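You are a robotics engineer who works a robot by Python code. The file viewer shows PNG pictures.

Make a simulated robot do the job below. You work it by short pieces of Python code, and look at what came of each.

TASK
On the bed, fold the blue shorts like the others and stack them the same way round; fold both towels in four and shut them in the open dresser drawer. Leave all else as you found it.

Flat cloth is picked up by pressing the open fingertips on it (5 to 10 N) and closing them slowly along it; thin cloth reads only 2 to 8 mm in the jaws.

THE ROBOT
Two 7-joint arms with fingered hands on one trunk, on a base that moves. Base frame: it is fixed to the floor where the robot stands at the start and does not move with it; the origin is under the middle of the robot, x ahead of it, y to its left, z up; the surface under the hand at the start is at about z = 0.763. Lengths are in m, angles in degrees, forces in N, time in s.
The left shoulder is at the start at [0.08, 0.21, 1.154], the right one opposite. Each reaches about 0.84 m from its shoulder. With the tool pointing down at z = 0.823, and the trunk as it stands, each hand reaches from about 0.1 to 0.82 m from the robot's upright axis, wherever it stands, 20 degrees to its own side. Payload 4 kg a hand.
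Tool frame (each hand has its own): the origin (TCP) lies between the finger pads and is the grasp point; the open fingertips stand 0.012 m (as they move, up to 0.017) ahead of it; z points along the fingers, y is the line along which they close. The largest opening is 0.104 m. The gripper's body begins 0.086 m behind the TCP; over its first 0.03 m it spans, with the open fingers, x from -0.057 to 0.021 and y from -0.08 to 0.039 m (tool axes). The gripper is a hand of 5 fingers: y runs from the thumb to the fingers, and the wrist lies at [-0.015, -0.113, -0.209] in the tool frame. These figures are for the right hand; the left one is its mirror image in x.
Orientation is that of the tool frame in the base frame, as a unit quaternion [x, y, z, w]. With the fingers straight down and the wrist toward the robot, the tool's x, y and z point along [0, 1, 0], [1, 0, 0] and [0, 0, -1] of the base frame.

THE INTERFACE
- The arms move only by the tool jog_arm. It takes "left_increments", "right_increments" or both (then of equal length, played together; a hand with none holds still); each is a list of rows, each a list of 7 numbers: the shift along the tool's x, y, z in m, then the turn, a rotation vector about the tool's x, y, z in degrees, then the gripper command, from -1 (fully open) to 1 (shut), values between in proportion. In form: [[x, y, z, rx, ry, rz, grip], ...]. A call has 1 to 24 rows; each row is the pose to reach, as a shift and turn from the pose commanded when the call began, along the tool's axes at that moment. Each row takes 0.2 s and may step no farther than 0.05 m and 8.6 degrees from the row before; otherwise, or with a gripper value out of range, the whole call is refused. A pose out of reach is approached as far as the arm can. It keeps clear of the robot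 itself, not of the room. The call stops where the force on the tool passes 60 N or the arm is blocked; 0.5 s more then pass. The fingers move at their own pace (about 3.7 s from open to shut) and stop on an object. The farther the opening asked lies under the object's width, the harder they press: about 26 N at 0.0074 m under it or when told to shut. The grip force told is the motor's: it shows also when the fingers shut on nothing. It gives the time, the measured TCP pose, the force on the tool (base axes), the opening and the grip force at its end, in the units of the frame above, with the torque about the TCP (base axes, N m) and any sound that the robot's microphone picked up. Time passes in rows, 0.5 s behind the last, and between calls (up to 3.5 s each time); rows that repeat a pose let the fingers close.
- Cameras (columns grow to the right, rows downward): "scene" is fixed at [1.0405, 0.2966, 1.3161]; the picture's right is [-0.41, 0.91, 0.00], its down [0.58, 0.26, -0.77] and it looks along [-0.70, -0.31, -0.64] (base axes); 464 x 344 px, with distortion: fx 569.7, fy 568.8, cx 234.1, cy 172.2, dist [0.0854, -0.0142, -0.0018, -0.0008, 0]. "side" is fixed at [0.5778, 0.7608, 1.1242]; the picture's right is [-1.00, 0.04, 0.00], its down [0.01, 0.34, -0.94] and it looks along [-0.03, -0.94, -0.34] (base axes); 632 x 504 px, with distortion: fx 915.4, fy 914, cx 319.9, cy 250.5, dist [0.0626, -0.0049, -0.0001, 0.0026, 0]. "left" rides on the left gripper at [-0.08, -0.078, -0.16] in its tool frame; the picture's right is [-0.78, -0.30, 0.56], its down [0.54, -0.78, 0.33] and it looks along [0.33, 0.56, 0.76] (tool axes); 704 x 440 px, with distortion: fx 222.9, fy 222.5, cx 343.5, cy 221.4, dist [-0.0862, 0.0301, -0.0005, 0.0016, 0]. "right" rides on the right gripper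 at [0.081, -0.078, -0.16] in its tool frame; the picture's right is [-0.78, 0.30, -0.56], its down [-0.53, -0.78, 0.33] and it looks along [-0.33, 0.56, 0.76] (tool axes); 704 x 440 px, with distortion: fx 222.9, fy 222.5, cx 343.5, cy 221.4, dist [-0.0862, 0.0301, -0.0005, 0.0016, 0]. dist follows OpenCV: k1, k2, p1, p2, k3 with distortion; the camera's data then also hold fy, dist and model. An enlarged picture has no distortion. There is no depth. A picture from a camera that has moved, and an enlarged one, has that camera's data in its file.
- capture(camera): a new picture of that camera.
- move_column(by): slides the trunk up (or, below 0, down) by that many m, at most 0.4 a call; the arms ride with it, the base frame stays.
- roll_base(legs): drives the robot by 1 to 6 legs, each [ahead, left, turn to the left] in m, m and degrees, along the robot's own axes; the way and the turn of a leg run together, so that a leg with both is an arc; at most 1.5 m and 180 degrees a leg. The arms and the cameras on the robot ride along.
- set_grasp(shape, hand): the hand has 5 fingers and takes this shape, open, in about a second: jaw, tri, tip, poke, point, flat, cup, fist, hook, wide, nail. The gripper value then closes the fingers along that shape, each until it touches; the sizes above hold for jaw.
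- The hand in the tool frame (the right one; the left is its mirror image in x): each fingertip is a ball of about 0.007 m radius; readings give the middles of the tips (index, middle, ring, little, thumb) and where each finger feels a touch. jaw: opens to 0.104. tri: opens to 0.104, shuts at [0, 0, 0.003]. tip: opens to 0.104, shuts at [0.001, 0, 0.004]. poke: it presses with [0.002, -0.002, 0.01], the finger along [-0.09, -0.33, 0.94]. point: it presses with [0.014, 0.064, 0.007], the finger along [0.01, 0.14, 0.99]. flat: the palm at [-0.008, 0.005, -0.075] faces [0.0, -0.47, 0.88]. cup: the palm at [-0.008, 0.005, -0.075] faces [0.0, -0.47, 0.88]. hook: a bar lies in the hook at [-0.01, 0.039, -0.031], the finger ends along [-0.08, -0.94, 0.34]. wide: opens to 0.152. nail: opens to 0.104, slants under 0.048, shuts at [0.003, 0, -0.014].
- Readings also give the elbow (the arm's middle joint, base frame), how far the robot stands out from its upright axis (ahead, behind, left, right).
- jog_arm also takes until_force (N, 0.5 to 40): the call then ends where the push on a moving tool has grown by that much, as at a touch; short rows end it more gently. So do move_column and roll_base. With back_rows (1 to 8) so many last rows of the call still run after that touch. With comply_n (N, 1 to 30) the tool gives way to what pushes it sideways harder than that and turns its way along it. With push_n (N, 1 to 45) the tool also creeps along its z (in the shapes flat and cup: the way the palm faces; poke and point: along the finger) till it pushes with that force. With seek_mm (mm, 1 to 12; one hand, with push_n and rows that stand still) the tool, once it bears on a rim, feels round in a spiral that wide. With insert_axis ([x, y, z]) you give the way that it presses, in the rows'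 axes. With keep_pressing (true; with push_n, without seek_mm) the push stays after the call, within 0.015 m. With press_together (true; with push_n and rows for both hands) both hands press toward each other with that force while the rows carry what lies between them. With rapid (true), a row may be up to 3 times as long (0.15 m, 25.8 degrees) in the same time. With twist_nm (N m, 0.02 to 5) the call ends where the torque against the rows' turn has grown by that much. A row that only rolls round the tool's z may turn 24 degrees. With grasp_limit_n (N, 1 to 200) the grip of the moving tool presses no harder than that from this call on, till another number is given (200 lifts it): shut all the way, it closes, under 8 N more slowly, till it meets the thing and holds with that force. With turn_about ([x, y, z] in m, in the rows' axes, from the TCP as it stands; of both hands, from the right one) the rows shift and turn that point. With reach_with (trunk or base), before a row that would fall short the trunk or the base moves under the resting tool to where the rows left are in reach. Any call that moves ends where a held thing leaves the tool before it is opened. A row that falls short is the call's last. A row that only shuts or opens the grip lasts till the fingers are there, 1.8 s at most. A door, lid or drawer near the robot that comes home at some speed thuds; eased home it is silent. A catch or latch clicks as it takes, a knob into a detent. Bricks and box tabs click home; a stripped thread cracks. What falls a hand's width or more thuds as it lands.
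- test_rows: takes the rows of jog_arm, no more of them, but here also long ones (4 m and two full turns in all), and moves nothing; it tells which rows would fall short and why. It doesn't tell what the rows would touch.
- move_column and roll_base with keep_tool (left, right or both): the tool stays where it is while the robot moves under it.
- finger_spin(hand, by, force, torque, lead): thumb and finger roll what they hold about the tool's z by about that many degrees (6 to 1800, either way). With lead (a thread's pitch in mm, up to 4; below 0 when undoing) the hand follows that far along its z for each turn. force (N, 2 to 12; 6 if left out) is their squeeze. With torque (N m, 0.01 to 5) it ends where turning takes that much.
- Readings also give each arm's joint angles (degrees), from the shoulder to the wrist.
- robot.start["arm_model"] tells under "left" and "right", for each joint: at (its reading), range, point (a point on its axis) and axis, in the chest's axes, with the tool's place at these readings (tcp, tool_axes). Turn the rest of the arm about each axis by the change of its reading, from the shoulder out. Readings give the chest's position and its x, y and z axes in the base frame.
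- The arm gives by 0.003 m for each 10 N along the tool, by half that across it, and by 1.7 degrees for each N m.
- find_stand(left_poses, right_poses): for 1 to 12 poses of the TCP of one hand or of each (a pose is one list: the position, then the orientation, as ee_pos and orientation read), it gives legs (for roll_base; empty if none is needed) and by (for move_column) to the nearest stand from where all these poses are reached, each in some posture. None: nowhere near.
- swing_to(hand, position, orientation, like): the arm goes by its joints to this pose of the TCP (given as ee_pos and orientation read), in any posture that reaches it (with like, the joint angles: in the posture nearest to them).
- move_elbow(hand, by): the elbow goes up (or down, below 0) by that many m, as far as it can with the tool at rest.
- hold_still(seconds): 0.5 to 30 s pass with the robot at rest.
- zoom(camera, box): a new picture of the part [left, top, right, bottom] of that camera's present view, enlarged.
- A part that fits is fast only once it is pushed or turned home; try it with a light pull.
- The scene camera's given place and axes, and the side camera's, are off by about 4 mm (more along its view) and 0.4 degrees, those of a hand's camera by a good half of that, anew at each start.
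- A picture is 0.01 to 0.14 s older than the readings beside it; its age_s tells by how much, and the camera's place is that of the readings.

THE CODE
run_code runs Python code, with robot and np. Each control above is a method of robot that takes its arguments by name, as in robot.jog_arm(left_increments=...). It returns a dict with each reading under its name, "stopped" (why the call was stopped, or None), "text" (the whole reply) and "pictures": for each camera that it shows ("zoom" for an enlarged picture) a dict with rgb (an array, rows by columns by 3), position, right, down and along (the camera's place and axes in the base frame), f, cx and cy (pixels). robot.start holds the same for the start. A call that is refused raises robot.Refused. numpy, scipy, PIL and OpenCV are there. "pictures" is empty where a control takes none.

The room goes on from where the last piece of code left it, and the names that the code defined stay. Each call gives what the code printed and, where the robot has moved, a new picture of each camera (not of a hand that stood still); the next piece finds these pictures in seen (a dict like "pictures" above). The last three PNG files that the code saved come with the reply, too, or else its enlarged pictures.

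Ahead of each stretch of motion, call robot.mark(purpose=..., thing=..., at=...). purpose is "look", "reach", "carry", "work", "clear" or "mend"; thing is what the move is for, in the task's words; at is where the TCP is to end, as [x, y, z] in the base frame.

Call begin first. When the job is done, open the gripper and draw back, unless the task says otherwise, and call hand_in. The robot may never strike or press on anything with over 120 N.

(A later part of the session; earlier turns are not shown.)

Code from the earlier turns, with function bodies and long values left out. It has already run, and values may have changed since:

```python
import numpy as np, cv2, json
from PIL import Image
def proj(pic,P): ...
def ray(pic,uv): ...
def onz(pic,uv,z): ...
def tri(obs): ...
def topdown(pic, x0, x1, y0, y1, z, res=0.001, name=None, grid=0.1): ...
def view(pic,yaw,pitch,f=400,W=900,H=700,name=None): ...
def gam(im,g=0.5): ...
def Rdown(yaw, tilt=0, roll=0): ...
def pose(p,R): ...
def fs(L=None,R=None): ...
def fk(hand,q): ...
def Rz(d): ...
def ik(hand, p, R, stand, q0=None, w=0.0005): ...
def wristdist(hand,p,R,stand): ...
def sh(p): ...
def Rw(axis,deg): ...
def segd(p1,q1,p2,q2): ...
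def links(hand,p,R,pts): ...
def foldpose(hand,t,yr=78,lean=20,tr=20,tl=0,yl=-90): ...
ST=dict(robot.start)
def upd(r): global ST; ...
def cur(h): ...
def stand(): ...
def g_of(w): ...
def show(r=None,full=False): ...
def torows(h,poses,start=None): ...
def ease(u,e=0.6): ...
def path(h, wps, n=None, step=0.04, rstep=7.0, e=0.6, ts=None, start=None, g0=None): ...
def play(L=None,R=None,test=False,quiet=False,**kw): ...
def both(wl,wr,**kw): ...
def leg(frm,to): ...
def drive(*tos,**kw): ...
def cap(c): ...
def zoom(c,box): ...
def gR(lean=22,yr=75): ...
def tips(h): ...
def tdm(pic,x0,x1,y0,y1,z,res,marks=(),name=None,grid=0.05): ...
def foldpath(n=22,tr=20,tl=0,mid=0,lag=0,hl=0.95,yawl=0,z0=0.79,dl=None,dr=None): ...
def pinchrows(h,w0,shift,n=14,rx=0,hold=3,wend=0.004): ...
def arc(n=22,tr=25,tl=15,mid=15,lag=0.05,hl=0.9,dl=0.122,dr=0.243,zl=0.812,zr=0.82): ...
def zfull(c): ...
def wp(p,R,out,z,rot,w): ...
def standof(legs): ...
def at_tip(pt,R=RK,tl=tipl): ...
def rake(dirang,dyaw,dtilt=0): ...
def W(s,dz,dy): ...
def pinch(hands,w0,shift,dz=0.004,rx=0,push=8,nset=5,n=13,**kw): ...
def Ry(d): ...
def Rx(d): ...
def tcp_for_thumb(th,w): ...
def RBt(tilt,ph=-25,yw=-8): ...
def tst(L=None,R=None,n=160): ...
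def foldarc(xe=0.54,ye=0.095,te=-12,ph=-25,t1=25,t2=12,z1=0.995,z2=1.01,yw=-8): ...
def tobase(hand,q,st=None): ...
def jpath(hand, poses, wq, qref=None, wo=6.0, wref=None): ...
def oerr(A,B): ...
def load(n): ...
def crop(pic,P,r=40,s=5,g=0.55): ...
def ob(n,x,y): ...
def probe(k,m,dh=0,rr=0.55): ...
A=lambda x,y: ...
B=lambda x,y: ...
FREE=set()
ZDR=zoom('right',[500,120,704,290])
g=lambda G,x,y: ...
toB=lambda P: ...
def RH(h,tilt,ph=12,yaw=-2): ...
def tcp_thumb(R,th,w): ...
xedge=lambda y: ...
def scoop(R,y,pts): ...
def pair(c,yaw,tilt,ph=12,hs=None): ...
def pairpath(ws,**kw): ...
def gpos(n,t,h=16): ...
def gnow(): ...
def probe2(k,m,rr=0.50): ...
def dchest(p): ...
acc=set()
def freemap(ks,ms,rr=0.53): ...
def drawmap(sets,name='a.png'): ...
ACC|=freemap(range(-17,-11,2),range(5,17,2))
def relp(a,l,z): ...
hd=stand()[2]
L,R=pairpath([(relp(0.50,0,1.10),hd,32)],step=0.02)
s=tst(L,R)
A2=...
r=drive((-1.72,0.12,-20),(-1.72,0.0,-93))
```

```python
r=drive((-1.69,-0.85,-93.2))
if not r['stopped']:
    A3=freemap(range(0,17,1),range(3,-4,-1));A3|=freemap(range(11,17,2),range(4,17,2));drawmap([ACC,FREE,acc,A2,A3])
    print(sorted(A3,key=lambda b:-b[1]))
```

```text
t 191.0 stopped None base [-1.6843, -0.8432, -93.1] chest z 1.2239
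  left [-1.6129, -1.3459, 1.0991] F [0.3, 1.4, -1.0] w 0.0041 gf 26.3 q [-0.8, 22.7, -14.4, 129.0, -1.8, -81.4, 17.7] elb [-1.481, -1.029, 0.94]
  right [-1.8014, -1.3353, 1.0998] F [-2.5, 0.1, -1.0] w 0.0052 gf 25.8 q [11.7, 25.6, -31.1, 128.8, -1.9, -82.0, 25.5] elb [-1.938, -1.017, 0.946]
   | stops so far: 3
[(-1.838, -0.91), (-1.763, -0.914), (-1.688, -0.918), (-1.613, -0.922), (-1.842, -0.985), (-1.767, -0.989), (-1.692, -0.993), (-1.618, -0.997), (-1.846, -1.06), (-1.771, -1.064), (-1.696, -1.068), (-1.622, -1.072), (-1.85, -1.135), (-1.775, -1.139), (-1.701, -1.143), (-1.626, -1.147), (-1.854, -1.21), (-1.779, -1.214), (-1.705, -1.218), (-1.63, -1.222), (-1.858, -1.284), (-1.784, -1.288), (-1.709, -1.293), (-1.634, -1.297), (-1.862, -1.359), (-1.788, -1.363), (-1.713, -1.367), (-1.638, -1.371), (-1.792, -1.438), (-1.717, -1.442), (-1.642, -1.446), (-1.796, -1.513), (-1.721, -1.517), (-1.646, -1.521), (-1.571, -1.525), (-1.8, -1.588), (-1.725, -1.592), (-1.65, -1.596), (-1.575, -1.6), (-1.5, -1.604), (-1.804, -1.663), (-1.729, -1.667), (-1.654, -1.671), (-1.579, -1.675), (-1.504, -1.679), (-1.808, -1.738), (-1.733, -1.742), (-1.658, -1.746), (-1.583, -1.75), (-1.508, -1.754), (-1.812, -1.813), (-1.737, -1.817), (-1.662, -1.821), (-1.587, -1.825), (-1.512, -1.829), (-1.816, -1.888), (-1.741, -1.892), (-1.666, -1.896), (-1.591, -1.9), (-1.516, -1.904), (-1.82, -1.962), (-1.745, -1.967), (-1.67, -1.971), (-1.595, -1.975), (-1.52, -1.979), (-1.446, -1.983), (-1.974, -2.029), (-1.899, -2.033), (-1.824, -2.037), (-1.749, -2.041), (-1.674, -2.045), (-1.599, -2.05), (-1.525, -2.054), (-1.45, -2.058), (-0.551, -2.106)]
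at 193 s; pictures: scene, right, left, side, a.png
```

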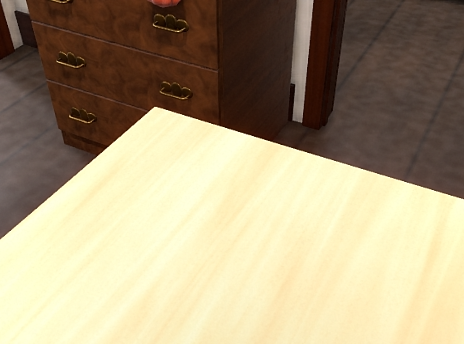

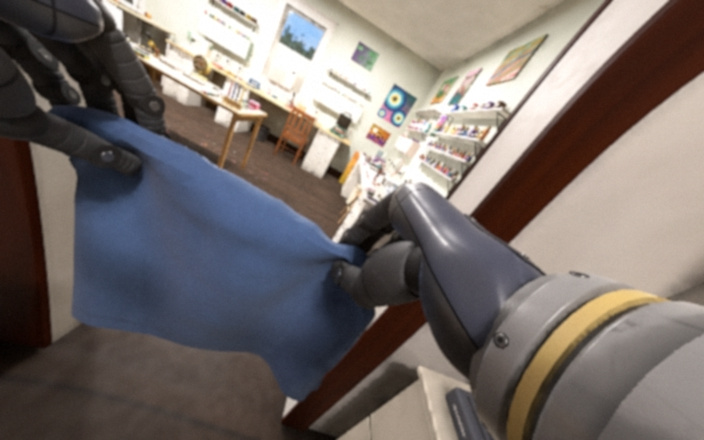

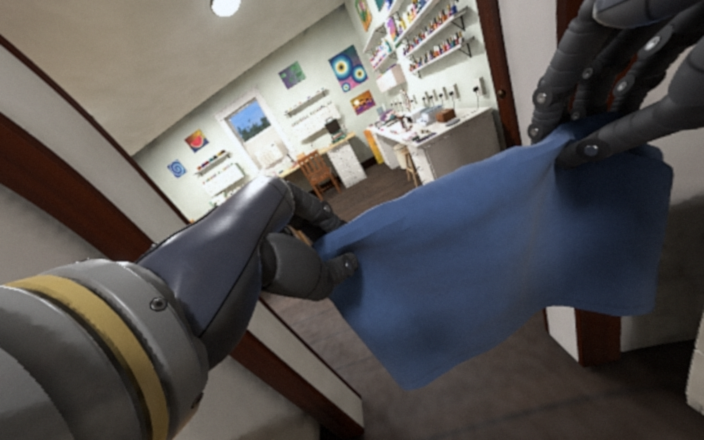

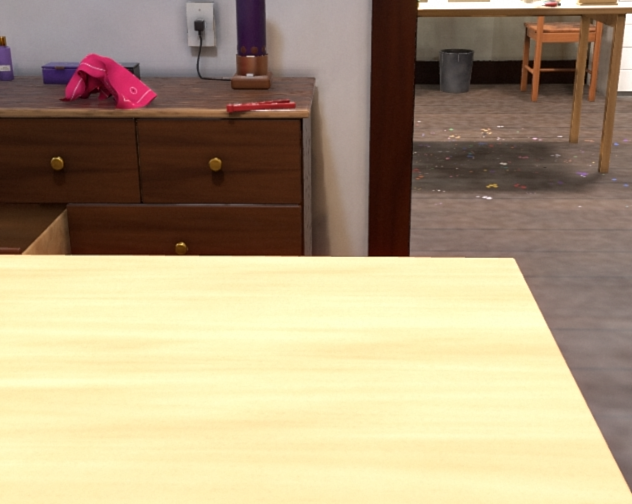

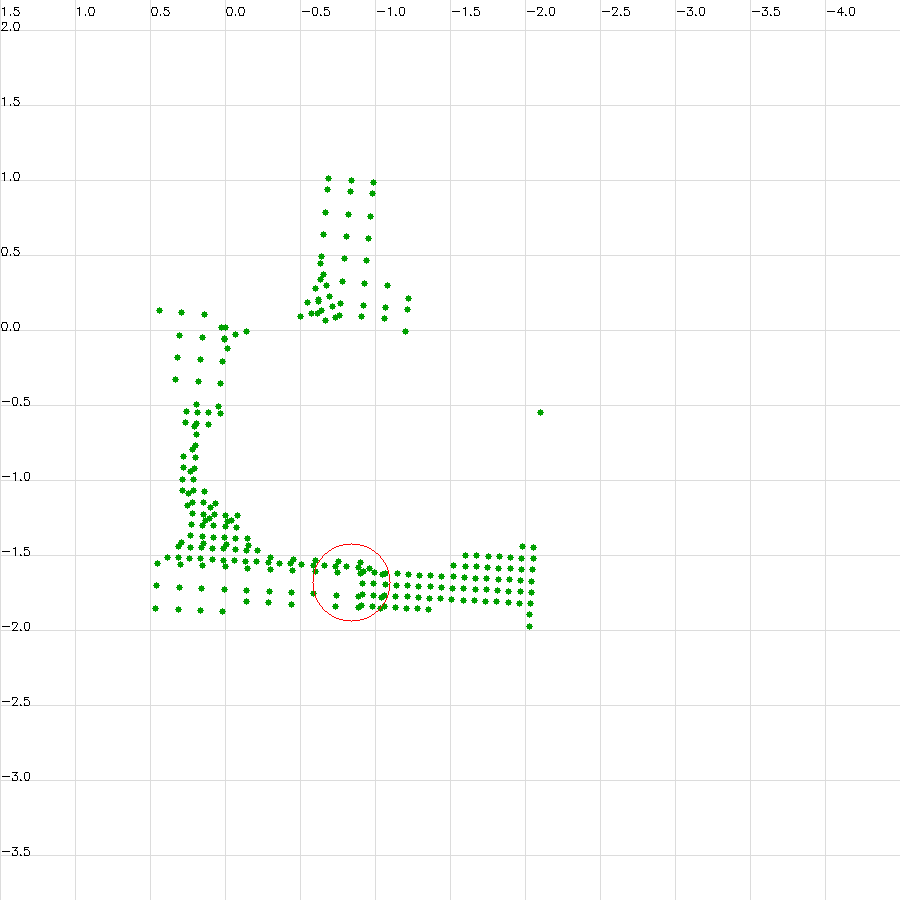

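```python
r=drive((-1.675,-1.55,-92),(-1.65,-2.05,-88),(-1.45,-2.45,-40))
if not r['stopped']:
    A4=freemap(range(-4,17,2),range(-6,17,2));drawmap([ACC,FREE,acc,A2,A3,A4])
    view(cap('right'),-10,15,f=330,W=900,H=700,name='b.png')
```

```text
t 203.6 stopped None base [-1.4475, -2.4633, -39.0] chest z 1.2239
  left [-0.9958, -2.7028, 1.0996] F [-1.0, 2.3, -2.5] w 0.0041 gf 25.8 q [-0.8, 22.6, -14.4, 129.1, -1.8, -81.3, 17.7] elb [-1.174, -2.411, 0.94]
  right [-1.1147, -2.8491, 1.1003] F [-0.6, -1.5, -0.4] w 0.0052 gf 25.7 q [11.7, 25.4, -31.2, 128.8, -2.1, -81.9, 25.5] elb [-1.452, -2.773, 0.946]
   | stops so far: 3
at 206 s; pictures: scene, right, left, side, a.png, b.png
```

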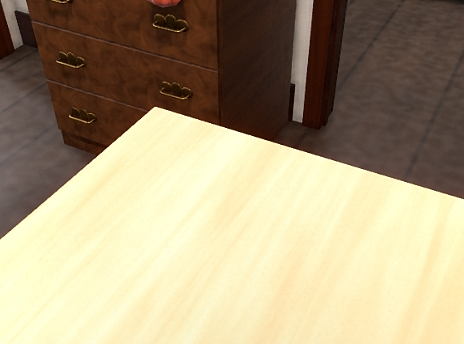

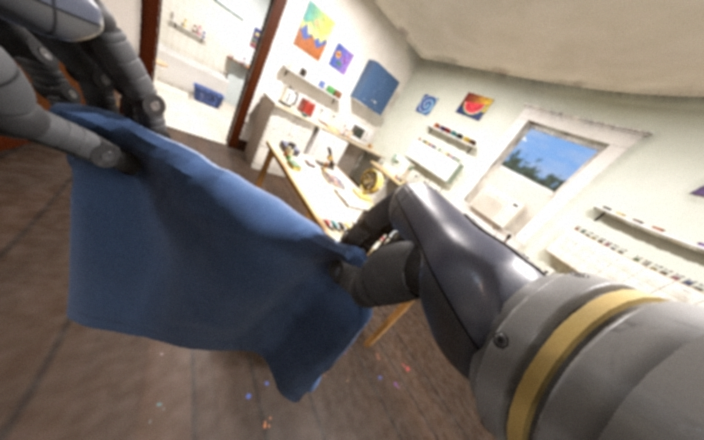

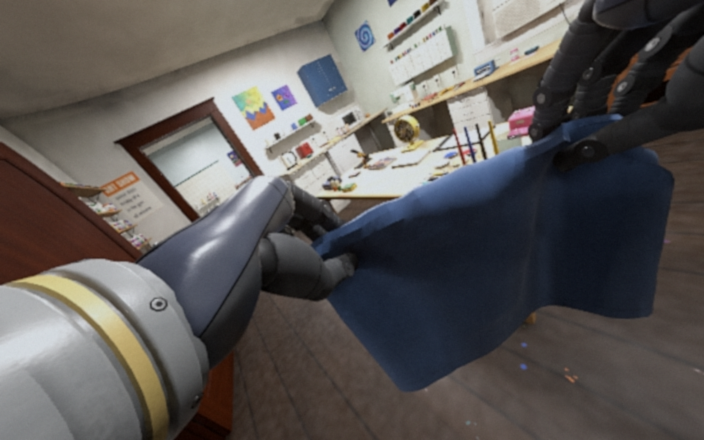

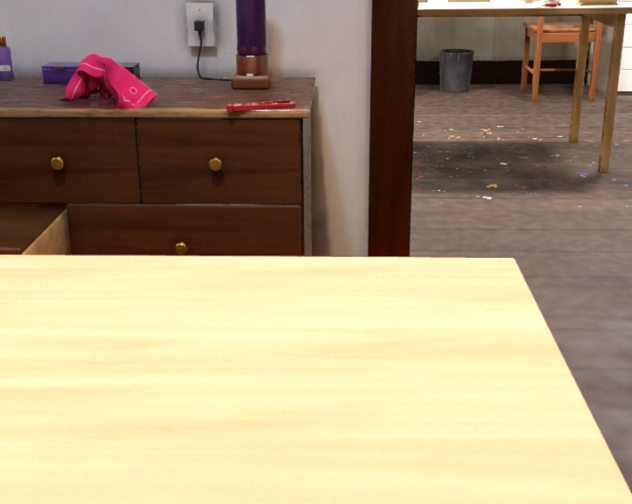

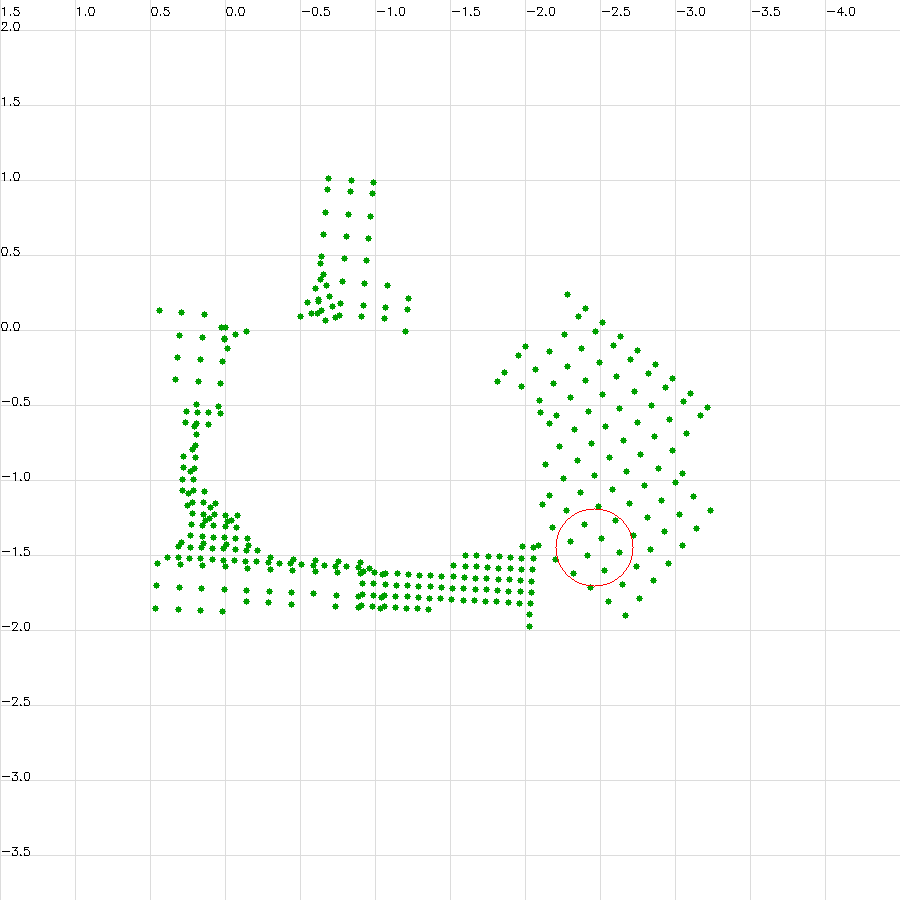

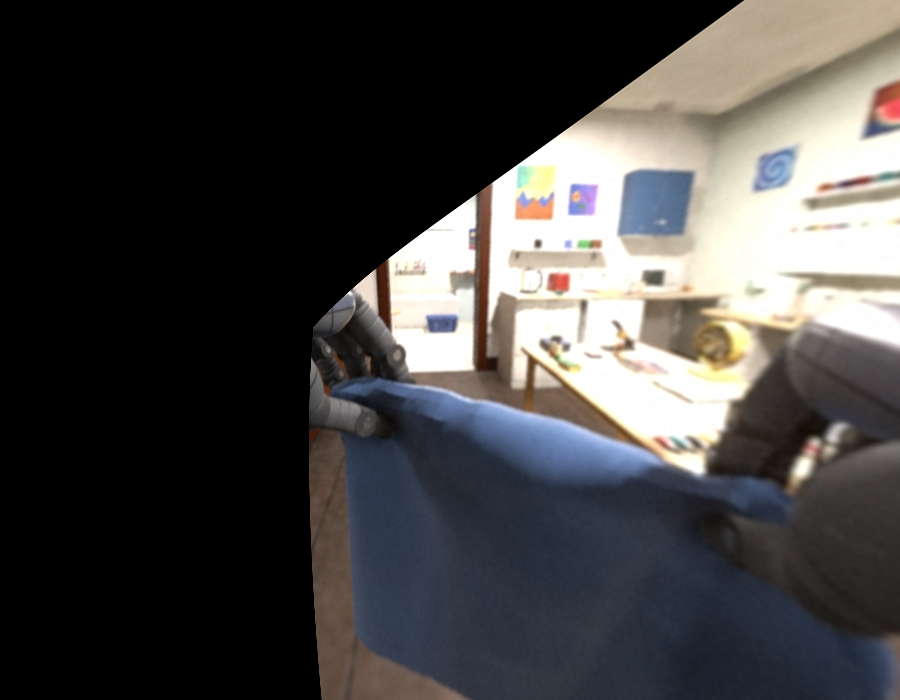

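```python
r=drive((-0.85,-2.66,10),(-0.28,-2.48,86.5))
if not r['stopped']:
    A5=freemap(range(3,17,1),range(-5,4,1));A5|=freemap(range(12,17,2),range(-16,-5,2));drawmap([ACC,FREE,acc,A2,A3,A4,A5])
    rows={}
    for b in A5: rows.setdefault(round((np.array(b)-stand()[:2])@(Rz(stand()[2])@[1,0,0])[:2]/0.075),[]).append(b)
    for k in sorted(rows): print(k,min(rows[k]),max(rows[k]))
```

```text
t 213.9 stopped None base [-0.2916, -2.4708, 87.5] chest z 1.2239
  left [-0.3646, -1.9627, 1.0985] F [-0.9, -1.7, -0.9] w 0.0041 gf 26.2 q [-0.8, 22.6, -14.4, 128.9, -1.8, -81.2, 17.7] elb [-0.493, -2.282, 0.94]
  right [-0.1761, -1.9713, 1.0989] F [0.0, 0.1, -0.7] w 0.0049 gf 26.7 q [11.7, 25.3, -31.2, 128.7, -2.1, -81.7, 25.5] elb [-0.036, -2.29, 0.946]
   | stops so far: 3
   | cut short: leg 1, 2
3 (0.093, -2.262) (0.093, -2.262)
4 (-0.503, -2.161) (0.021, -2.184)
5 (-0.5, -2.086) (-0.05, -2.106)
6 (-0.422, -2.015) (-0.122, -2.028)
7 (-0.344, -1.943) (-0.119, -1.953)
8 (-0.34, -1.868) (-0.116, -1.878)
9 (-0.337, -1.793) (-0.112, -1.803)
10 (-0.334, -1.718) (-0.109, -1.728)
11 (-0.331, -1.643) (-0.106, -1.653)
12 (-0.402, -1.565) (-0.028, -1.581)
13 (-0.474, -1.487) (0.051, -1.51)
14 (-0.471, -1.412) (0.204, -1.441)
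15 (-0.467, -1.337) (0.207, -1.366)
16 (-0.089, -1.278) (0.21, -1.292)
at 216 s; pictures: scene, right, left, side, a.png
```

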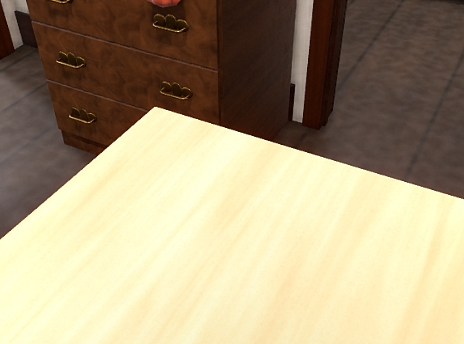

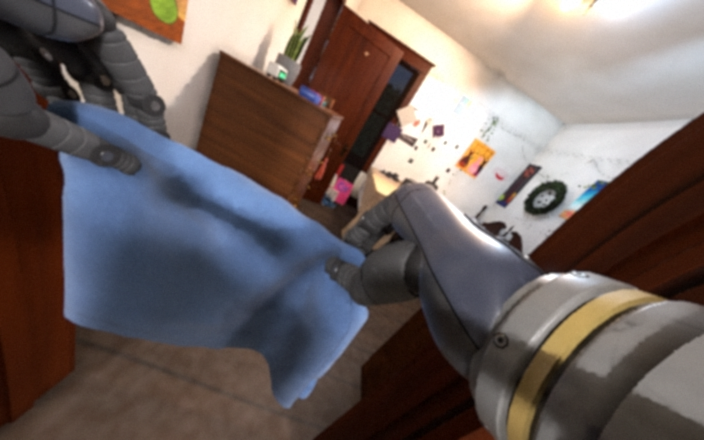

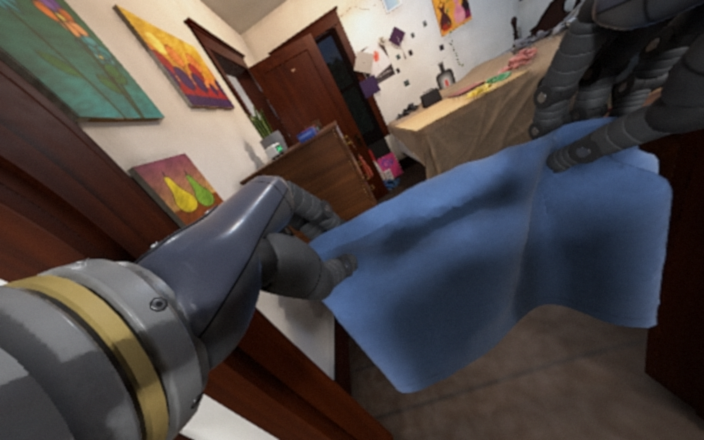

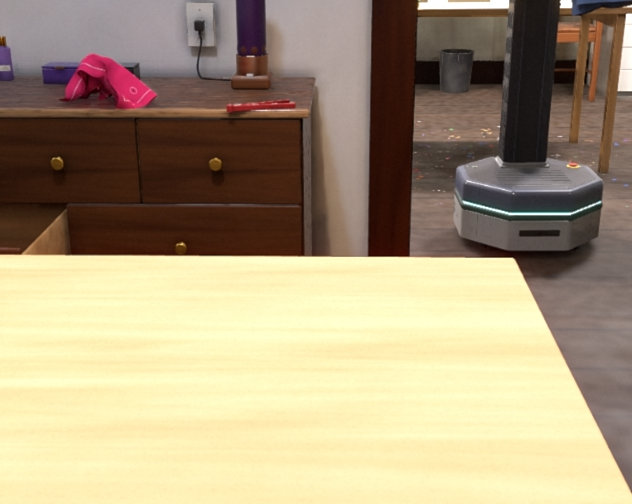

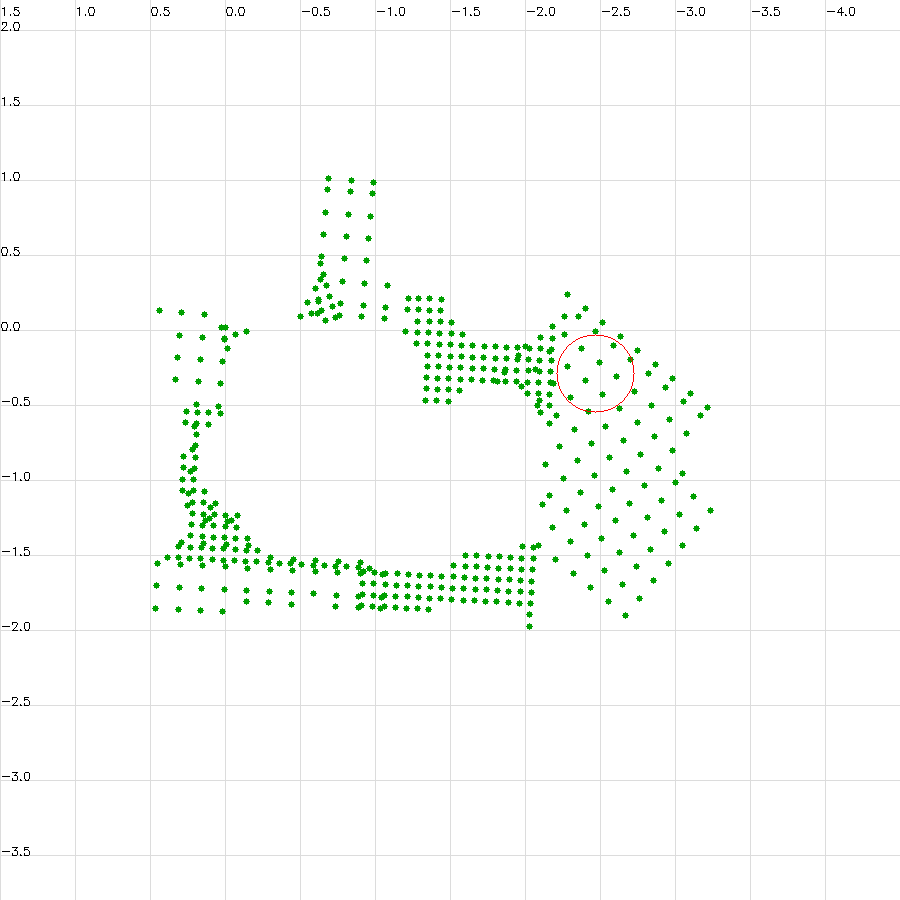

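```python
r=drive((-0.23,-1.95,84),(-0.205,-1.68,69),(0.0,-1.38,58),(0.25,-0.98,65),(0.62,-0.76,84))
if not r['stopped']:
    A6=freemap(range(-4,5,1),range(-16,1,1));drawmap([ACC,FREE,acc,A2,A3,A4,A5,A6])
    cols={}
    for b in A6: cols.setdefault(round((np.array(b)-stand()[:2])@(Rz(stand()[2])@[0,-1,0])[:2]/0.075),[]).append(b)
    for k in sorted(cols): print(k,min(cols[k],key=lambda b:b[1]),max(cols[k],key=lambda b:b[1]))
```

```text
t 229.1 stopped None base [0.6565, -0.7616, 84.2] chest z 1.2238
  left [0.6063, -0.2544, 1.0978] F [-1.1, -0.6, 0.2] w 0.0041 gf 26.4 q [-0.8, 22.5, -14.4, 128.8, -1.8, -81.0, 17.7] elb [0.459, -0.567, 0.939]
  right [0.7937, -0.2736, 1.0983] F [0.3, -0.6, -1.1] w 0.0047 gf 26.0 q [11.7, 25.3, -31.2, 128.6, -2.1, -81.5, 25.5] elb [0.915, -0.6, 0.945]
   | stops so far: 3
0 (0.634, -0.985) (0.672, -0.612)
1 (0.708, -0.993) (0.746, -0.62)
2 (0.791, -0.926) (0.828, -0.553)
3 (0.865, -0.934) (0.903, -0.56)
4 (0.94, -0.941) (0.978, -0.568)
5 (1.007, -1.023) (1.052, -0.576)
6 (1.104, -0.807) (1.127, -0.583)
7 (1.179, -0.815) (1.202, -0.591)
8 (1.253, -0.822) (1.276, -0.598)
9 (1.336, -0.755) (1.351, -0.606)
10 (1.41, -0.763) (1.425, -0.614)
11 (1.485, -0.77) (1.5, -0.621)
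12 (1.559, -0.778) (1.575, -0.629)
13 (1.649, -0.636) (1.649, -0.636)
at 232 s; pictures: scene, right, left, side, a.png
```

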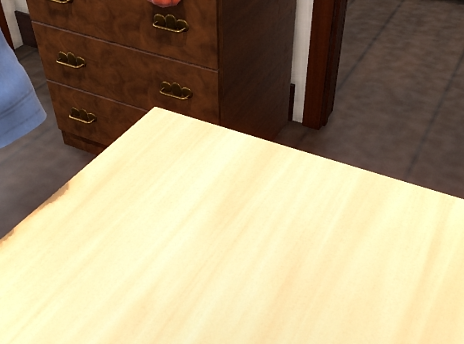

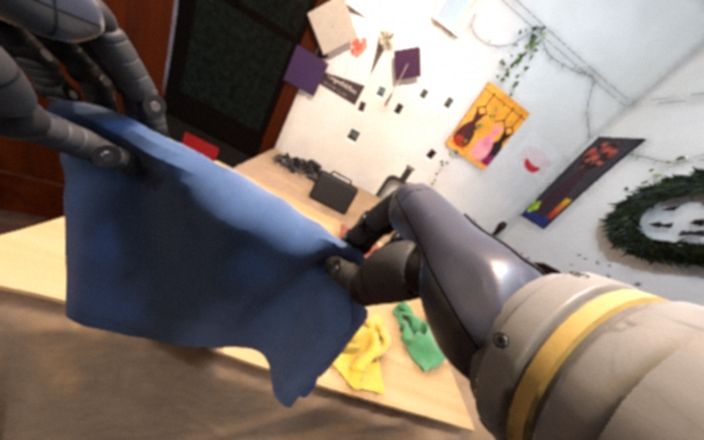

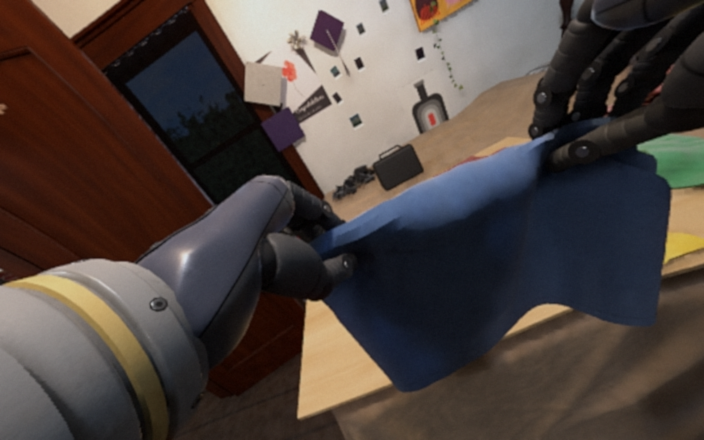

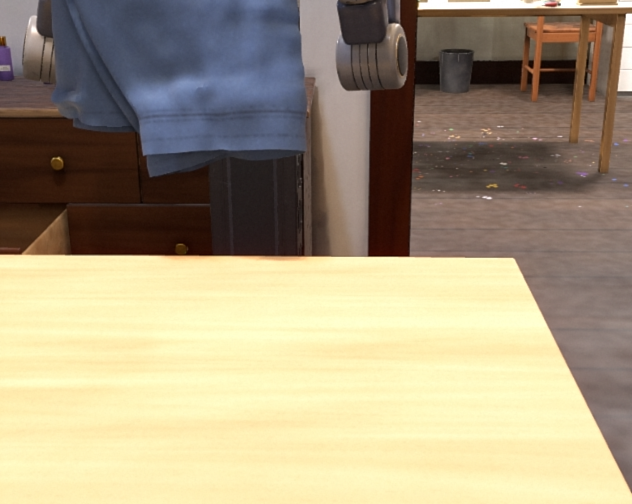

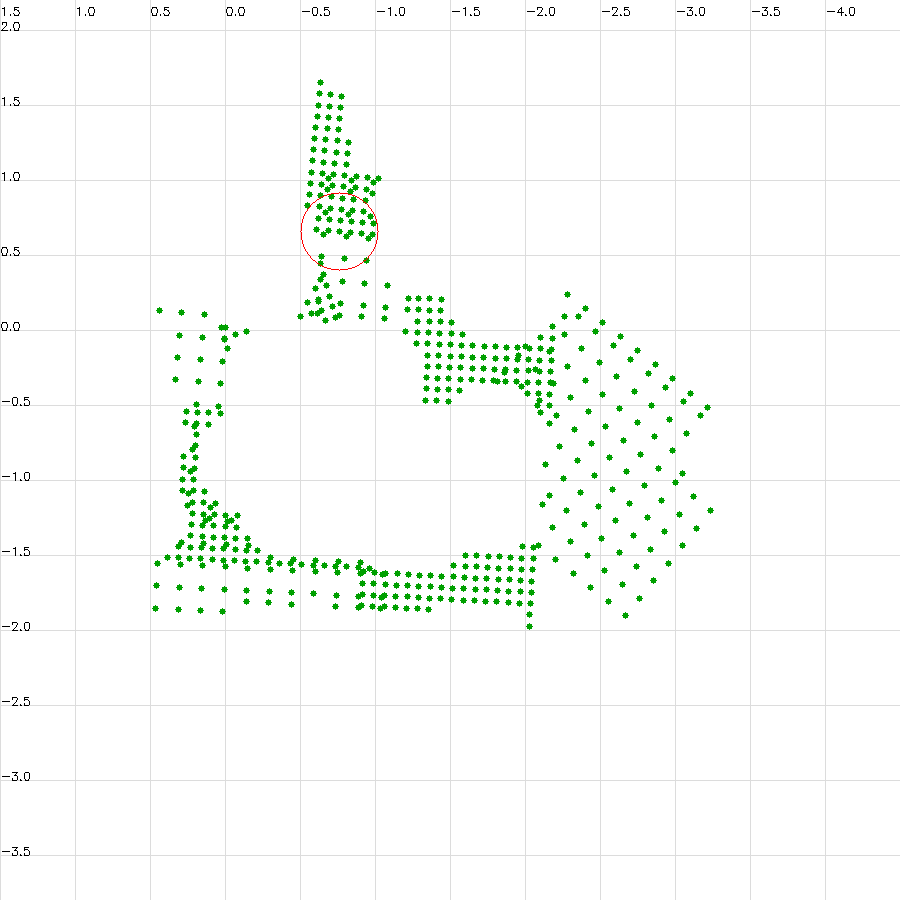

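```python
import inspect,time
print(stand()); print(cur('left')[0],cur('right')[0])
```

```text
(0.6565, -0.7616, 84.2, 1.2238)
[ 0.6063 -0.2544  1.0978] [ 0.7937 -0.2736  1.0983]
at 232 s; pictures: none, as the robot has not moved
```

```python
pl=cap('left');pr=cap('right');ps=cap('scene');pd=cap('side')
Image.fromarray(np.vstack([pl['rgb'],pr['rgb']])).save('a.png')
im=np.zeros((504,632+464,3),np.uint8);im[:,:632]=pd['rgb'];im[:344,632:]=ps['rgb'];Image.fromarray(im).save('b.png')
import os;print(sorted(os.listdir('pics'))[-30:])
print({k:v for k,v in ST.items() if k not in('text','pictures')})
```

```text
['889_scene.json', '889_scene.png', '889_side.json', '889_side.png', '891_left.json', '891_left.png', '891_right.json', '891_right.png', '891_scene.json', '891_scene.png', '891_side.json', '891_side.png', '969_left.json', '969_left.png', '969_right.json', '969_right.png', '969_scene.json', '969_scene.png', '969_side.json', '969_side.png', '971_left.json', '971_left.png', '971_right.json', '971_right.png', '971_scene.json', '971_scene.png', '971_side.json', '971_side.png', '972_zoom.json', '972_zoom.png']
{'stopped': None, 't': 229.1, 'left_ee_pos': [0.6063, -0.2544, 1.0978], 'left_orientation': [0.076, 0.953, 0.269, 0.115], 'left_force': [-1.1, -0.6, 0.2], 'left_torque': [-0.19, -0.02, -0.25], 'left_gripper_width': 0.0041, 'left_finger_force': 26.4, 'left_shape': 'jaw', 'left_fingertips': [[-0.0091, 0.0147, 0.0054], [0.0094, 0.011, 0.0048], [0.0275, 0.0063, 0.0], [0.0422, 0.0076, -0.0112], [-0.0027, -0.0037, 0.0014]], 'left_joint angles': [-0.8, 22.5, -14.4, 128.8, -1.8, -81.0, 17.7], 'left_elbow': [0.459, -0.567, 0.939], 'right_ee_pos': [0.7937, -0.2736, 1.0983], 'right_orientation': [0.02, 0.956, 0.28, -0.086], 'right_force': [0.3, -0.6, -1.1], 'right_torque':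 [0.14, 0.36, -0.01], 'right_gripper_width': 0.0047, 'right_finger_force': 26.0, 'right_shape': 'jaw', 'right_fingertips': [[0.0013, 0.0138, 0.0043], [-0.0107, 0.0101, 0.0031], [-0.0272, 0.005, -0.0001], [-0.0431, 0.0071, -0.0117], [0.0048, -0.0035, 0.0011]], 'right_joint angles': [11.7, 25.3, -31.2, 128.6, -2.1, -81.5, 25.5], 'right_elbow': [0.915, -0.6, 0.945], 'trunk travel left (down, up)': [-0.599, 0.241], 'robot x, y, heading': [0.6565, -0.7616, 84.2], 'stands out': [0.54, 0.27, 0.28, 0.3], 'chest position': [0.6554, -0.7605, 1.2238], 'chest axes': [[0.0974, 0.9952, -0.0029], [-0.9952, 0.0974, 0.0003], [0.0006, 0.0029, 1.0]], 'arm_model': {'left': {'at': [52.08, 36.43, -35.43, 108.42, 29.67, -98.52, -0.28], 'range': [[-107.0, 107.0], [-66.0, 124.0], [-147.0, 147.0], [2.0, 147.0], [-164.0, 164.0], [-115.0, 115.0], [-172.0, 172.0]], 'point': [[0.0776, 0.2085, 0.0705], [0.0777, 0.2086, 0.0005], [0.1107, 0.2508, -0.0718], [0.1705, 0.3462, -0.2502], [0.2252, 0.3366, -0.1694], [0.3679, 0.3374, -0.0236], [0.4101, 0.3375, -0.0795]], 'axis': [[-0.002, -0.0012, 1.0], [0.7889, -0.6145, 0.0008], [-0.3665, -0.4694, 0.8033], [0.3568, -0.8683, -0.3446], [-0.6994, -0.0038, -0.7147], [0.0034, -1.0, 0.0019], [-0.6032, -0.0005, 0.7976]], 'slides': [False, False, False, False, False, False, False], 'tcp': [0.4817, 0.3226, -0.2327], 'tool_axes': [[0.0005, 1.0, 0.001], [1.0, -0.0005, 0.0017], [0.0017, 0.001, -1.0]]}, 'right': {'at': [-77.28, 47.2, 60.68, 122.53, -46.43, -96.68, -15.94], 'range': [[-107.0, 107.0], [-66.0, 124.0], [-147.0, 147.0], [2.0, 147.0], [-164.0, 164.0], [-115.0, 115.0], [-172.0, 172.0]], 'point': [[0.0776, -0.2115, 0.07], [0.0777, -0.2114, 0.0], [0.0924, -0.1469, -0.061], [0.1081, 0.0009, -0.2107], [0.1618, -0.0389, -0.1389], [0.3026, -0.0948, -0.0024], [0.3449, -0.0947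, -0.0581]], 'axis': [[0.002, 0.0012, -1.0], [0.9754, -0.2202, 0.0017], [0.1629, 0.7166, -0.6782], [0.3485, -0.6849, -0.6399], [0.6906, -0.274, 0.6693], [-0.219, -0.9612, -0.1675], [0.6043, 0.0012, -0.7968]], 'slides': [False, False, False, False, False, False, False], 'tcp': [0.4168, -0.0795, -0.2112], 'tool_axes': [[0.0002, 1.0, 0.0017], [1.0, -0.0002, 0.0031], [0.0031, 0.0017, -1.0]]}}, "left joints allow a turn about the tool's z of": [240.0, -180.0], "right joints allow a turn about the tool's z of": [40.0, -250.0], 'left_mean force': [-0.07, 1.17, 0.38], 'right_mean force': [-15.9, -3.55, 2.58], 'right_touch': [None, None, None, None, [-0.0069, -0.0215, 0.0099]], 'stops so far': 3, 'stopped in leg 1': "the robot was blocked (the scanner: something stands in the base's way); the commanded pose is now the measured one", 'right hand out of reach, approached as far as the arm can': 'row 1', 'cut short': 'leg 1, 2'}
at 232 s; pictures: a.png, b.png
```

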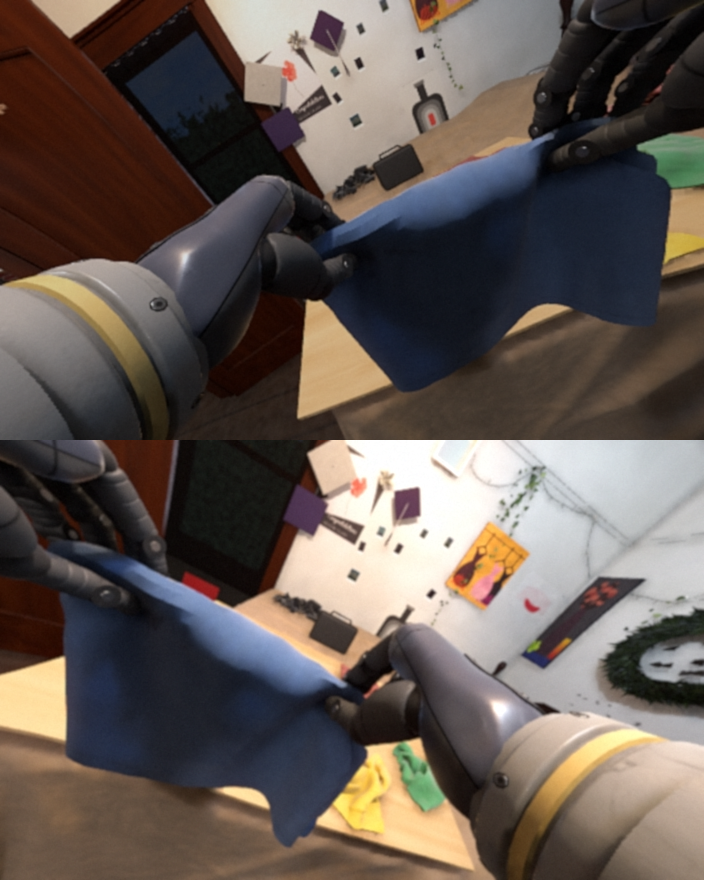

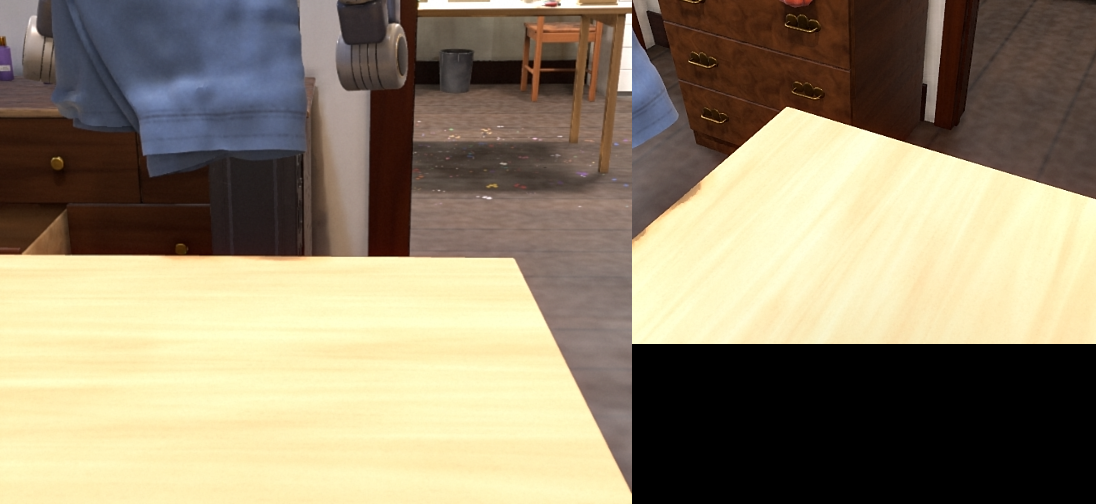

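```python
import glob,json
L=sorted(glob.glob('pics/*_left.json')+glob.glob('pics/*_right.json'),key=lambda s:int(s.split('/')[1].split('_')[0]))
for f in L:
    d=json.load(open(f));print(f[5:-5],np.round(d['position'],2),np.round(d['along'],2),end=' | ')
Image.fromarray(ZDR['rgb']).save('a.png')
zs=zoom('side',[0,60,316,312]);Image.fromarray(gam(zs['rgb']) if True else zs['rgb']).save('b.png')
```

```text
000_left [0.41 0.24 1.08] [ 0.56  0.33 -0.76] | 000_right [0.34 0.   1.1 ] [ 0.56 -0.34 -0.76] | 001_left [0.41 0.24 1.08] [ 0.56  0.33 -0.76] | 001_right [0.34 0.   1.1 ] [ 0.56 -0.34 -0.76] | 019_left [0.41 0.24 1.08] [ 0.56  0.33 -0.76] | 019_right [0.34 0.   1.1 ] [ 0.56 -0.34 -0.76] | 032_left [0.41 0.24 1.08] [ 0.56  0.33 -0.76] | 032_right [0.34 0.   1.1 ] [ 0.56 -0.34 -0.76] | 036_left [0.33 0.59 1.08] [ 0.28  0.58 -0.76] | 036_right [0.41 0.35 1.1 ] [ 0.65  0.03 -0.76] | 039_left [0.33 0.59 1.08] [ 0.28  0.58 -0.76] | 039_right [0.41 0.35 1.1 ] [ 0.65  0.03 -0.76] | 042_left [0.4  0.42 0.97] [ 0.35 -0.54 -0.76] | 042_right [0.72 0.38 0.93] [ 0.72  0.35 -0.6 ] | 046_left [0.4  0.42 0.97] [ 0.35 -0.54 -0.76] | 046_right [0.72 0.38 0.93] [ 0.72  0.35 -0.6 ] | 051_left [0.4  0.42 0.97] [ 0.35 -0.54 -0.76] | 051_right [0.72 0.38 0.93] [ 0.72  0.35 -0.6 ] | 053_left [0.4  0.42 0.95] [ 0.35 -0.55 -0.76] | 053_right [0.72 0.38 0.91] [ 0.72  0.36 -0.6 ] | 057_left [0.4  0.4  0.95] [ 0.35 -0.55 -0.76] | 057_right [0.71 0.35 0.91] [ 0.72  0.39 -0.57] | 061_left [0.4  0.39 0.98] [ 0.35 -0.54 -0.76] | 061_right [0.72 0.35 0.96] [ 0.72  0.38 -0.58] | 064_left [0.37 0.1  0.98] [ 0.38 -0.33 -0.86] | 064_right [ 0.65 -0.18  0.9 ] [ 0.74  0.58 -0.32] | 069_left [0.36 0.03 1.  ] [ 0.37 -0.45 -0.81] | 069_right [ 0.64 -0.24  0.96] [ 0.73  0.42 -0.55] | 094_left [0.36 0.03 1.  ]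 [ 0.37 -0.45 -0.81] | 094_right [ 0.64 -0.24  0.96] [ 0.73  0.42 -0.55] | 119_left [0.36 0.03 1.  ] [ 0.37 -0.45 -0.81] | 119_right [ 0.64 -0.24  0.96] [ 0.73  0.42 -0.55] | 122_left [0.29 0.28 1.04] [ 0.26  0.6  -0.76] | 122_right [0.48 0.07 1.  ] [ 0.42  0.08 -0.91] | 125_left [0.29 0.28 1.04] [ 0.26  0.6  -0.76] | 125_right [0.48 0.07 1.  ] [ 0.42  0.08 -0.91] | 131_left [0.29 0.28 1.04] [ 0.26  0.6  -0.76] | 131_right [0.48 0.07 1.  ] [ 0.42  0.08 -0.91] | 134_left [0.29 0.28 1.04] [ 0.26  0.6  -0.76] | 134_right [ 0.47 -0.03  1.  ] [ 0.4   0.13 -0.91] | 136_left [0.34 0.05 1.04] [ 0.61  0.23 -0.76] | 136_right [ 0.25 -0.29  1.  ] [ 0.38 -0.2  -0.91] | 145_left [0.36 0.02 0.96] [ 0.6   0.25 -0.76] | 145_right [ 0.25 -0.29  1.  ] [ 0.38 -0.2  -0.91] | 150_left [0.37 0.02 0.99] [ 0.62  0.25 -0.74] | 150_right [ 0.25 -0.29  1.  ] [ 0.38 -0.2  -0.91] | 154_left [0.32 0.03 0.95] [ 0.62  0.25 -0.74] | 154_right [ 0.25 -0.29  1.  ] [ 0.38 -0.2  -0.91] | 160_left [0.32 0.03 0.95] [ 0.62  0.25 -0.74] | 160_right [ 0.16 -0.38  1.  ] [ 0.38 -0.19 -0.91] | 164_left [0.32 0.03 0.95] [ 0.62  0.25 -0.74] | 164_right [ 0.32 -0.12  0.92] [ 0.54  0.71 -0.46] | 171_left [0.26 0.03 0.96] [ 0.62  0.25 -0.74] | 171_right [ 0.24 -0.1   0.91] [ 0.54  0.71 -0.46] | 173_left [0.26 0.03 0.96] [ 0.62  0.25 -0.74] | 173_right [ 0.24 -0.1   0.91] [ 0.54  0.71 -0.46] | 175_left [0.26 0.03 0.96] [ 0.62  0.25 -0.74] | 175_right [ 0.24 -0.1   0.91] [ 0.54  0.71 -0.46] | 181_left [0.1  0.17 1.04] [ 0.57  0.34 -0.74] | 182_right [0.11 0.03 1.01] [ 0.85  0.17 -0.49] | 183_left [0.1  0.17 1.04] [ 0.57  0.34 -0.74] | 183_right [0.11 0.03 1.01] [ 0.85  0.17 -0.49] | 188_left [0.24 0.05 1.04] [ 0.58  0.32 -0.75] | 188_right [ 0.61 -0.05  0.97] [ 0.6  -0.26 -0.76] | 195_left [0.24 0.05 1.04] [ 0.58  0.32 -0.75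] | 195_right [ 0.6  -0.06  0.96] [ 0.73 -0.16 -0.66] | 201_left [0.24 0.04 1.04] [ 0.59  0.32 -0.74] | 201_right [ 0.48 -0.12  1.03] [ 0.83 -0.08 -0.55] | 206_left [0.24 0.04 1.04] [ 0.59  0.32 -0.74] | 206_right [ 0.48 -0.12  1.03] [ 0.83 -0.08 -0.55] | 210_left [0.14 0.1  0.82] [ 0.99 -0.16 -0.02] | 210_right [ 0.48 -0.12  1.03] [ 0.83 -0.08 -0.55] | 215_left [0.15 0.1  0.89] [ 0.98 -0.16 -0.11] | 215_right [ 0.48 -0.12  1.03] [ 0.83 -0.08 -0.55] | 220_left [0.03 0.12 1.02] [ 0.94 -0.14 -0.31] | 220_right [ 0.3  -0.1   1.03] [ 0.83 -0.08 -0.55] | 224_left [0.03 0.12 1.02] [ 0.94 -0.14 -0.31] | 224_right [ 0.3  -0.1   1.03] [ 0.83 -0.08 -0.55] | 232_left [0.03 0.12 1.02] [ 0.94 -0.14 -0.31] | 232_right [ 0.3  -0.1   1.03] [ 0.83 -0.08 -0.55] | 269_left [0.03 0.12 1.02] [ 0.94 -0.14 -0.31] | 269_right [ 0.3  -0.1   1.03] [ 0.83 -0.08 -0.55] | 294_left [0.03 0.12 1.02] [ 0.94 -0.14 -0.31] | 294_right [ 0.3  -0.1   1.03] [ 0.83 -0.08 -0.55] | 298_left [-0.03  0.15  0.99] [ 0.96 -0.2  -0.18] | 298_right [ 0.3  -0.1   1.03] [ 0.83 -0.08 -0.55] | 302_left [0.5  0.1  1.01] [ 0.36 -0.05 -0.93] | 302_right [ 0.3  -0.1   1.03] [ 0.83 -0.08 -0.55] | 309_left [0.51 0.05 1.01] [ 0.15  0.19 -0.97] | 309_right [ 0.3  -0.1   1.03] [ 0.83 -0.08 -0.55] | 314_left [0.43 0.07 1.06] [ 0.79  0.17 -0.59] | 314_right [ 0.3  -0.1   1.03] [ 0.83 -0.08 -0.55] | 336_left [0.43 0.07 1.06] [ 0.79  0.17 -0.59] | 336_right [ 0.3  -0.1   1.03] [ 0.83 -0.08 -0.55] | 359_left [0.43 0.07 1.06] [ 0.79  0.17 -0.59] | 359_right [ 0.3  -0.1   1.03] [ 0.83 -0.08 -0.55] | 844_left [0.43 0.07 1.06] [ 0.79  0.17 -0.59] | 844_right [ 0.3  -0.1   1.03] [ 0.83 -0.08 -0.55] | 847_right [ 0.13 -0.24  0.92] [ 0.33 -0.26 -0.91] | 848_left [0.12 0.16 0.93] [ 0.98  0.06 -0.19] | 848_right [ 0.13 -0.24  0.92] [ 0.33 -0.26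 -0.91] | 852_right [ 0.13 -0.24  0.92] [ 0.33 -0.26 -0.91] | 855_left [0.12 0.16 0.93] [ 0.98  0.06 -0.19] | 855_right [ 0.13 -0.24  0.92] [ 0.33 -0.26 -0.91] | 864_left [0.12 0.16 0.93] [ 0.98  0.06 -0.19] | 864_right [ 0.13 -0.24  0.92] [ 0.33 -0.26 -0.91] | 869_left [0.13 0.13 0.82] [0.99 0.13 0.04] | 869_right [0.13 0.03 0.82] [ 0.98 -0.2   0.04] | 875_left [0.18 0.13 0.88] [0.99 0.14 0.04] | 875_right [0.18 0.03 0.88] [ 0.98 -0.21  0.04] | 884_left [0.18 0.13 0.88] [0.99 0.14 0.04] | 884_right [0.18 0.03 0.88] [ 0.98 -0.21  0.04] | 887_left [0.29 0.03 1.21] [ 0.94  0.09 -0.34] | 887_right [ 0.28 -0.07  1.21] [ 0.9  -0.25 -0.35] | 889_left [0.36 0.07 1.21] [ 0.84  0.41 -0.34] | 889_right [ 0.39 -0.03  1.21] [ 0.93  0.08 -0.35] | 891_left [0.37 0.03 1.21] [ 0.84  0.41 -0.34] | 891_right [ 0.41 -0.07  1.21] [ 0.93  0.08 -0.35] | 969_left [0.37 0.03 1.21] [ 0.84  0.41 -0.34] | 969_right [ 0.41 -0.07  1.21] [ 0.93  0.08 -0.35] | 971_left [0.38 0.02 1.21] [ 0.84  0.41 -0.34] | 971_right [ 0.41 -0.07  1.21] [ 0.93  0.08 -0.35] | 1100_left [0.1  0.2  1.21] [ 0.93  0.11 -0.34] | 1100_right [0.1  0.1  1.21] [ 0.91 -0.23 -0.35] | 1197_left [0.1  0.2  1.21] [ 0.93  0.11 -0.34] | 1197_right [0.1  0.1  1.21] [ 0.91 -0.23 -0.35] | 1201_left [0.02 0.2  1.21] [ 0.91  0.12 -0.39] | 1201_right [0.02 0.1  1.21] [ 0.89 -0.22 -0.39] | 1291_left [-1.15  0.18  1.21] [ 0.91  0.12 -0.39] | 1291_right [-1.16  0.08  1.21] [ 0.89 -0.22 -0.39] | 1293_left [-1.69 -0.34  1.21] [ 0.11 -0.91 -0.4 ] | 1294_right [-1.79 -0.34  1.21] [-0.22 -0.89 -0.39] | 1295_left [-1.69 -0.34  1.21] [ 0.11 -0.91 -0.4 ] | 1295_right [-1.79 -0.34  1.21] [-0.22 -0.89 -0.39] | 1437_left [-1.65 -1.19  1.21] [ 0.12 -0.91 -0.4 ] | 1437_right [-1.75 -1.18  1.21] [-0.22 -0.89 -0.39] | 1571_right [-1.21 -2.72  1.2 ] [ 0.6  -0.7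  -0.39] | 1572_left [-1.15 -2.64  1.21] [ 0.81 -0.44 -0.39] | 1572_right [-1.21 -2.72  1.2 ] [ 0.6  -0.7  -0.39] | 1718_left [-0.33 -2.12  1.2 ] [-0.13  0.91 -0.4 ] | 1718_right [-0.23 -2.13  1.2 ] [ 0.21  0.9  -0.39] | 1873_left [ 0.63 -0.42  1.2 ] [-0.08  0.91 -0.4 ] | 1873_right [ 0.73 -0.43  1.2 ] [ 0.26  0.88 -0.39] | 1874_left [ 0.63 -0.42  1.2 ] [-0.08  0.91 -0.4 ] | 1875_right [ 0.73 -0.43  1.2 ] [ 0.26  0.88 -0.39] |
at 232 s; pictures: a.png, b.png
```

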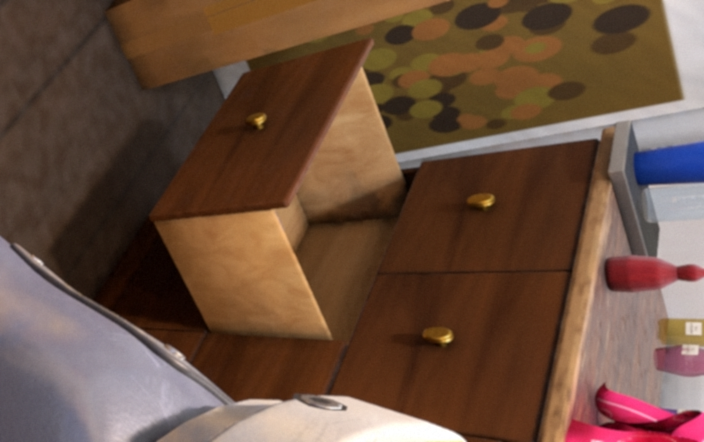

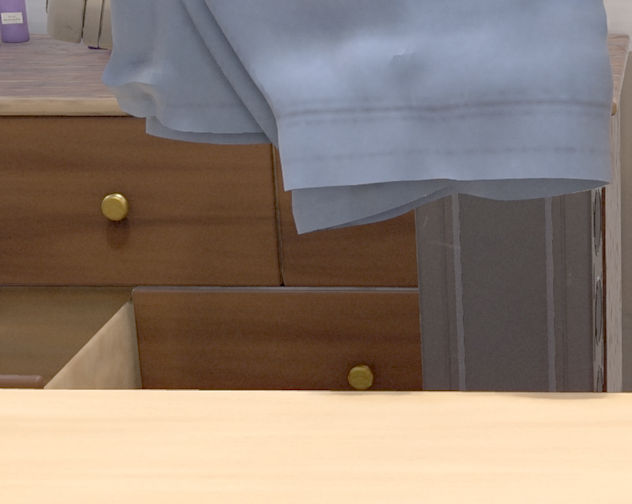

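```python
a=load('046_right');b=load('188_right');c=load('884_right');d=load('891_left')
ims=[tdm(a,0.85,1.45,-0.3,0.6,0.80,0.0015),tdm(b,0.85,1.45,-0.3,0.6,0.80,0.0015)]
Image.fromarray(np.vstack(ims)).save('a.png')
v=view(a,0,22,f=600,W=900,H=500);v2=view(b,25,22,f=600,W=900,H=500)
Image.fromarray(np.vstack([v['rgb'],v2['rgb']])).save('b.png')
for uv in [(68,207),(22,252),(305,80),(70,204)]:
    print(uv,ray(pd,uv))
```

```text
(68, 207) [[ 0.23178699 -0.93048362 -0.2836812 ]]
(22, 252) [[ 0.27668001 -0.90468125 -0.32403703]]
(305, 80) [[-0.01866813 -0.98674516 -0.16120019]]
(70, 204) [[ 0.22975405 -0.93185242 -0.28082762]]
at 232 s; pictures: a.png, b.png
```

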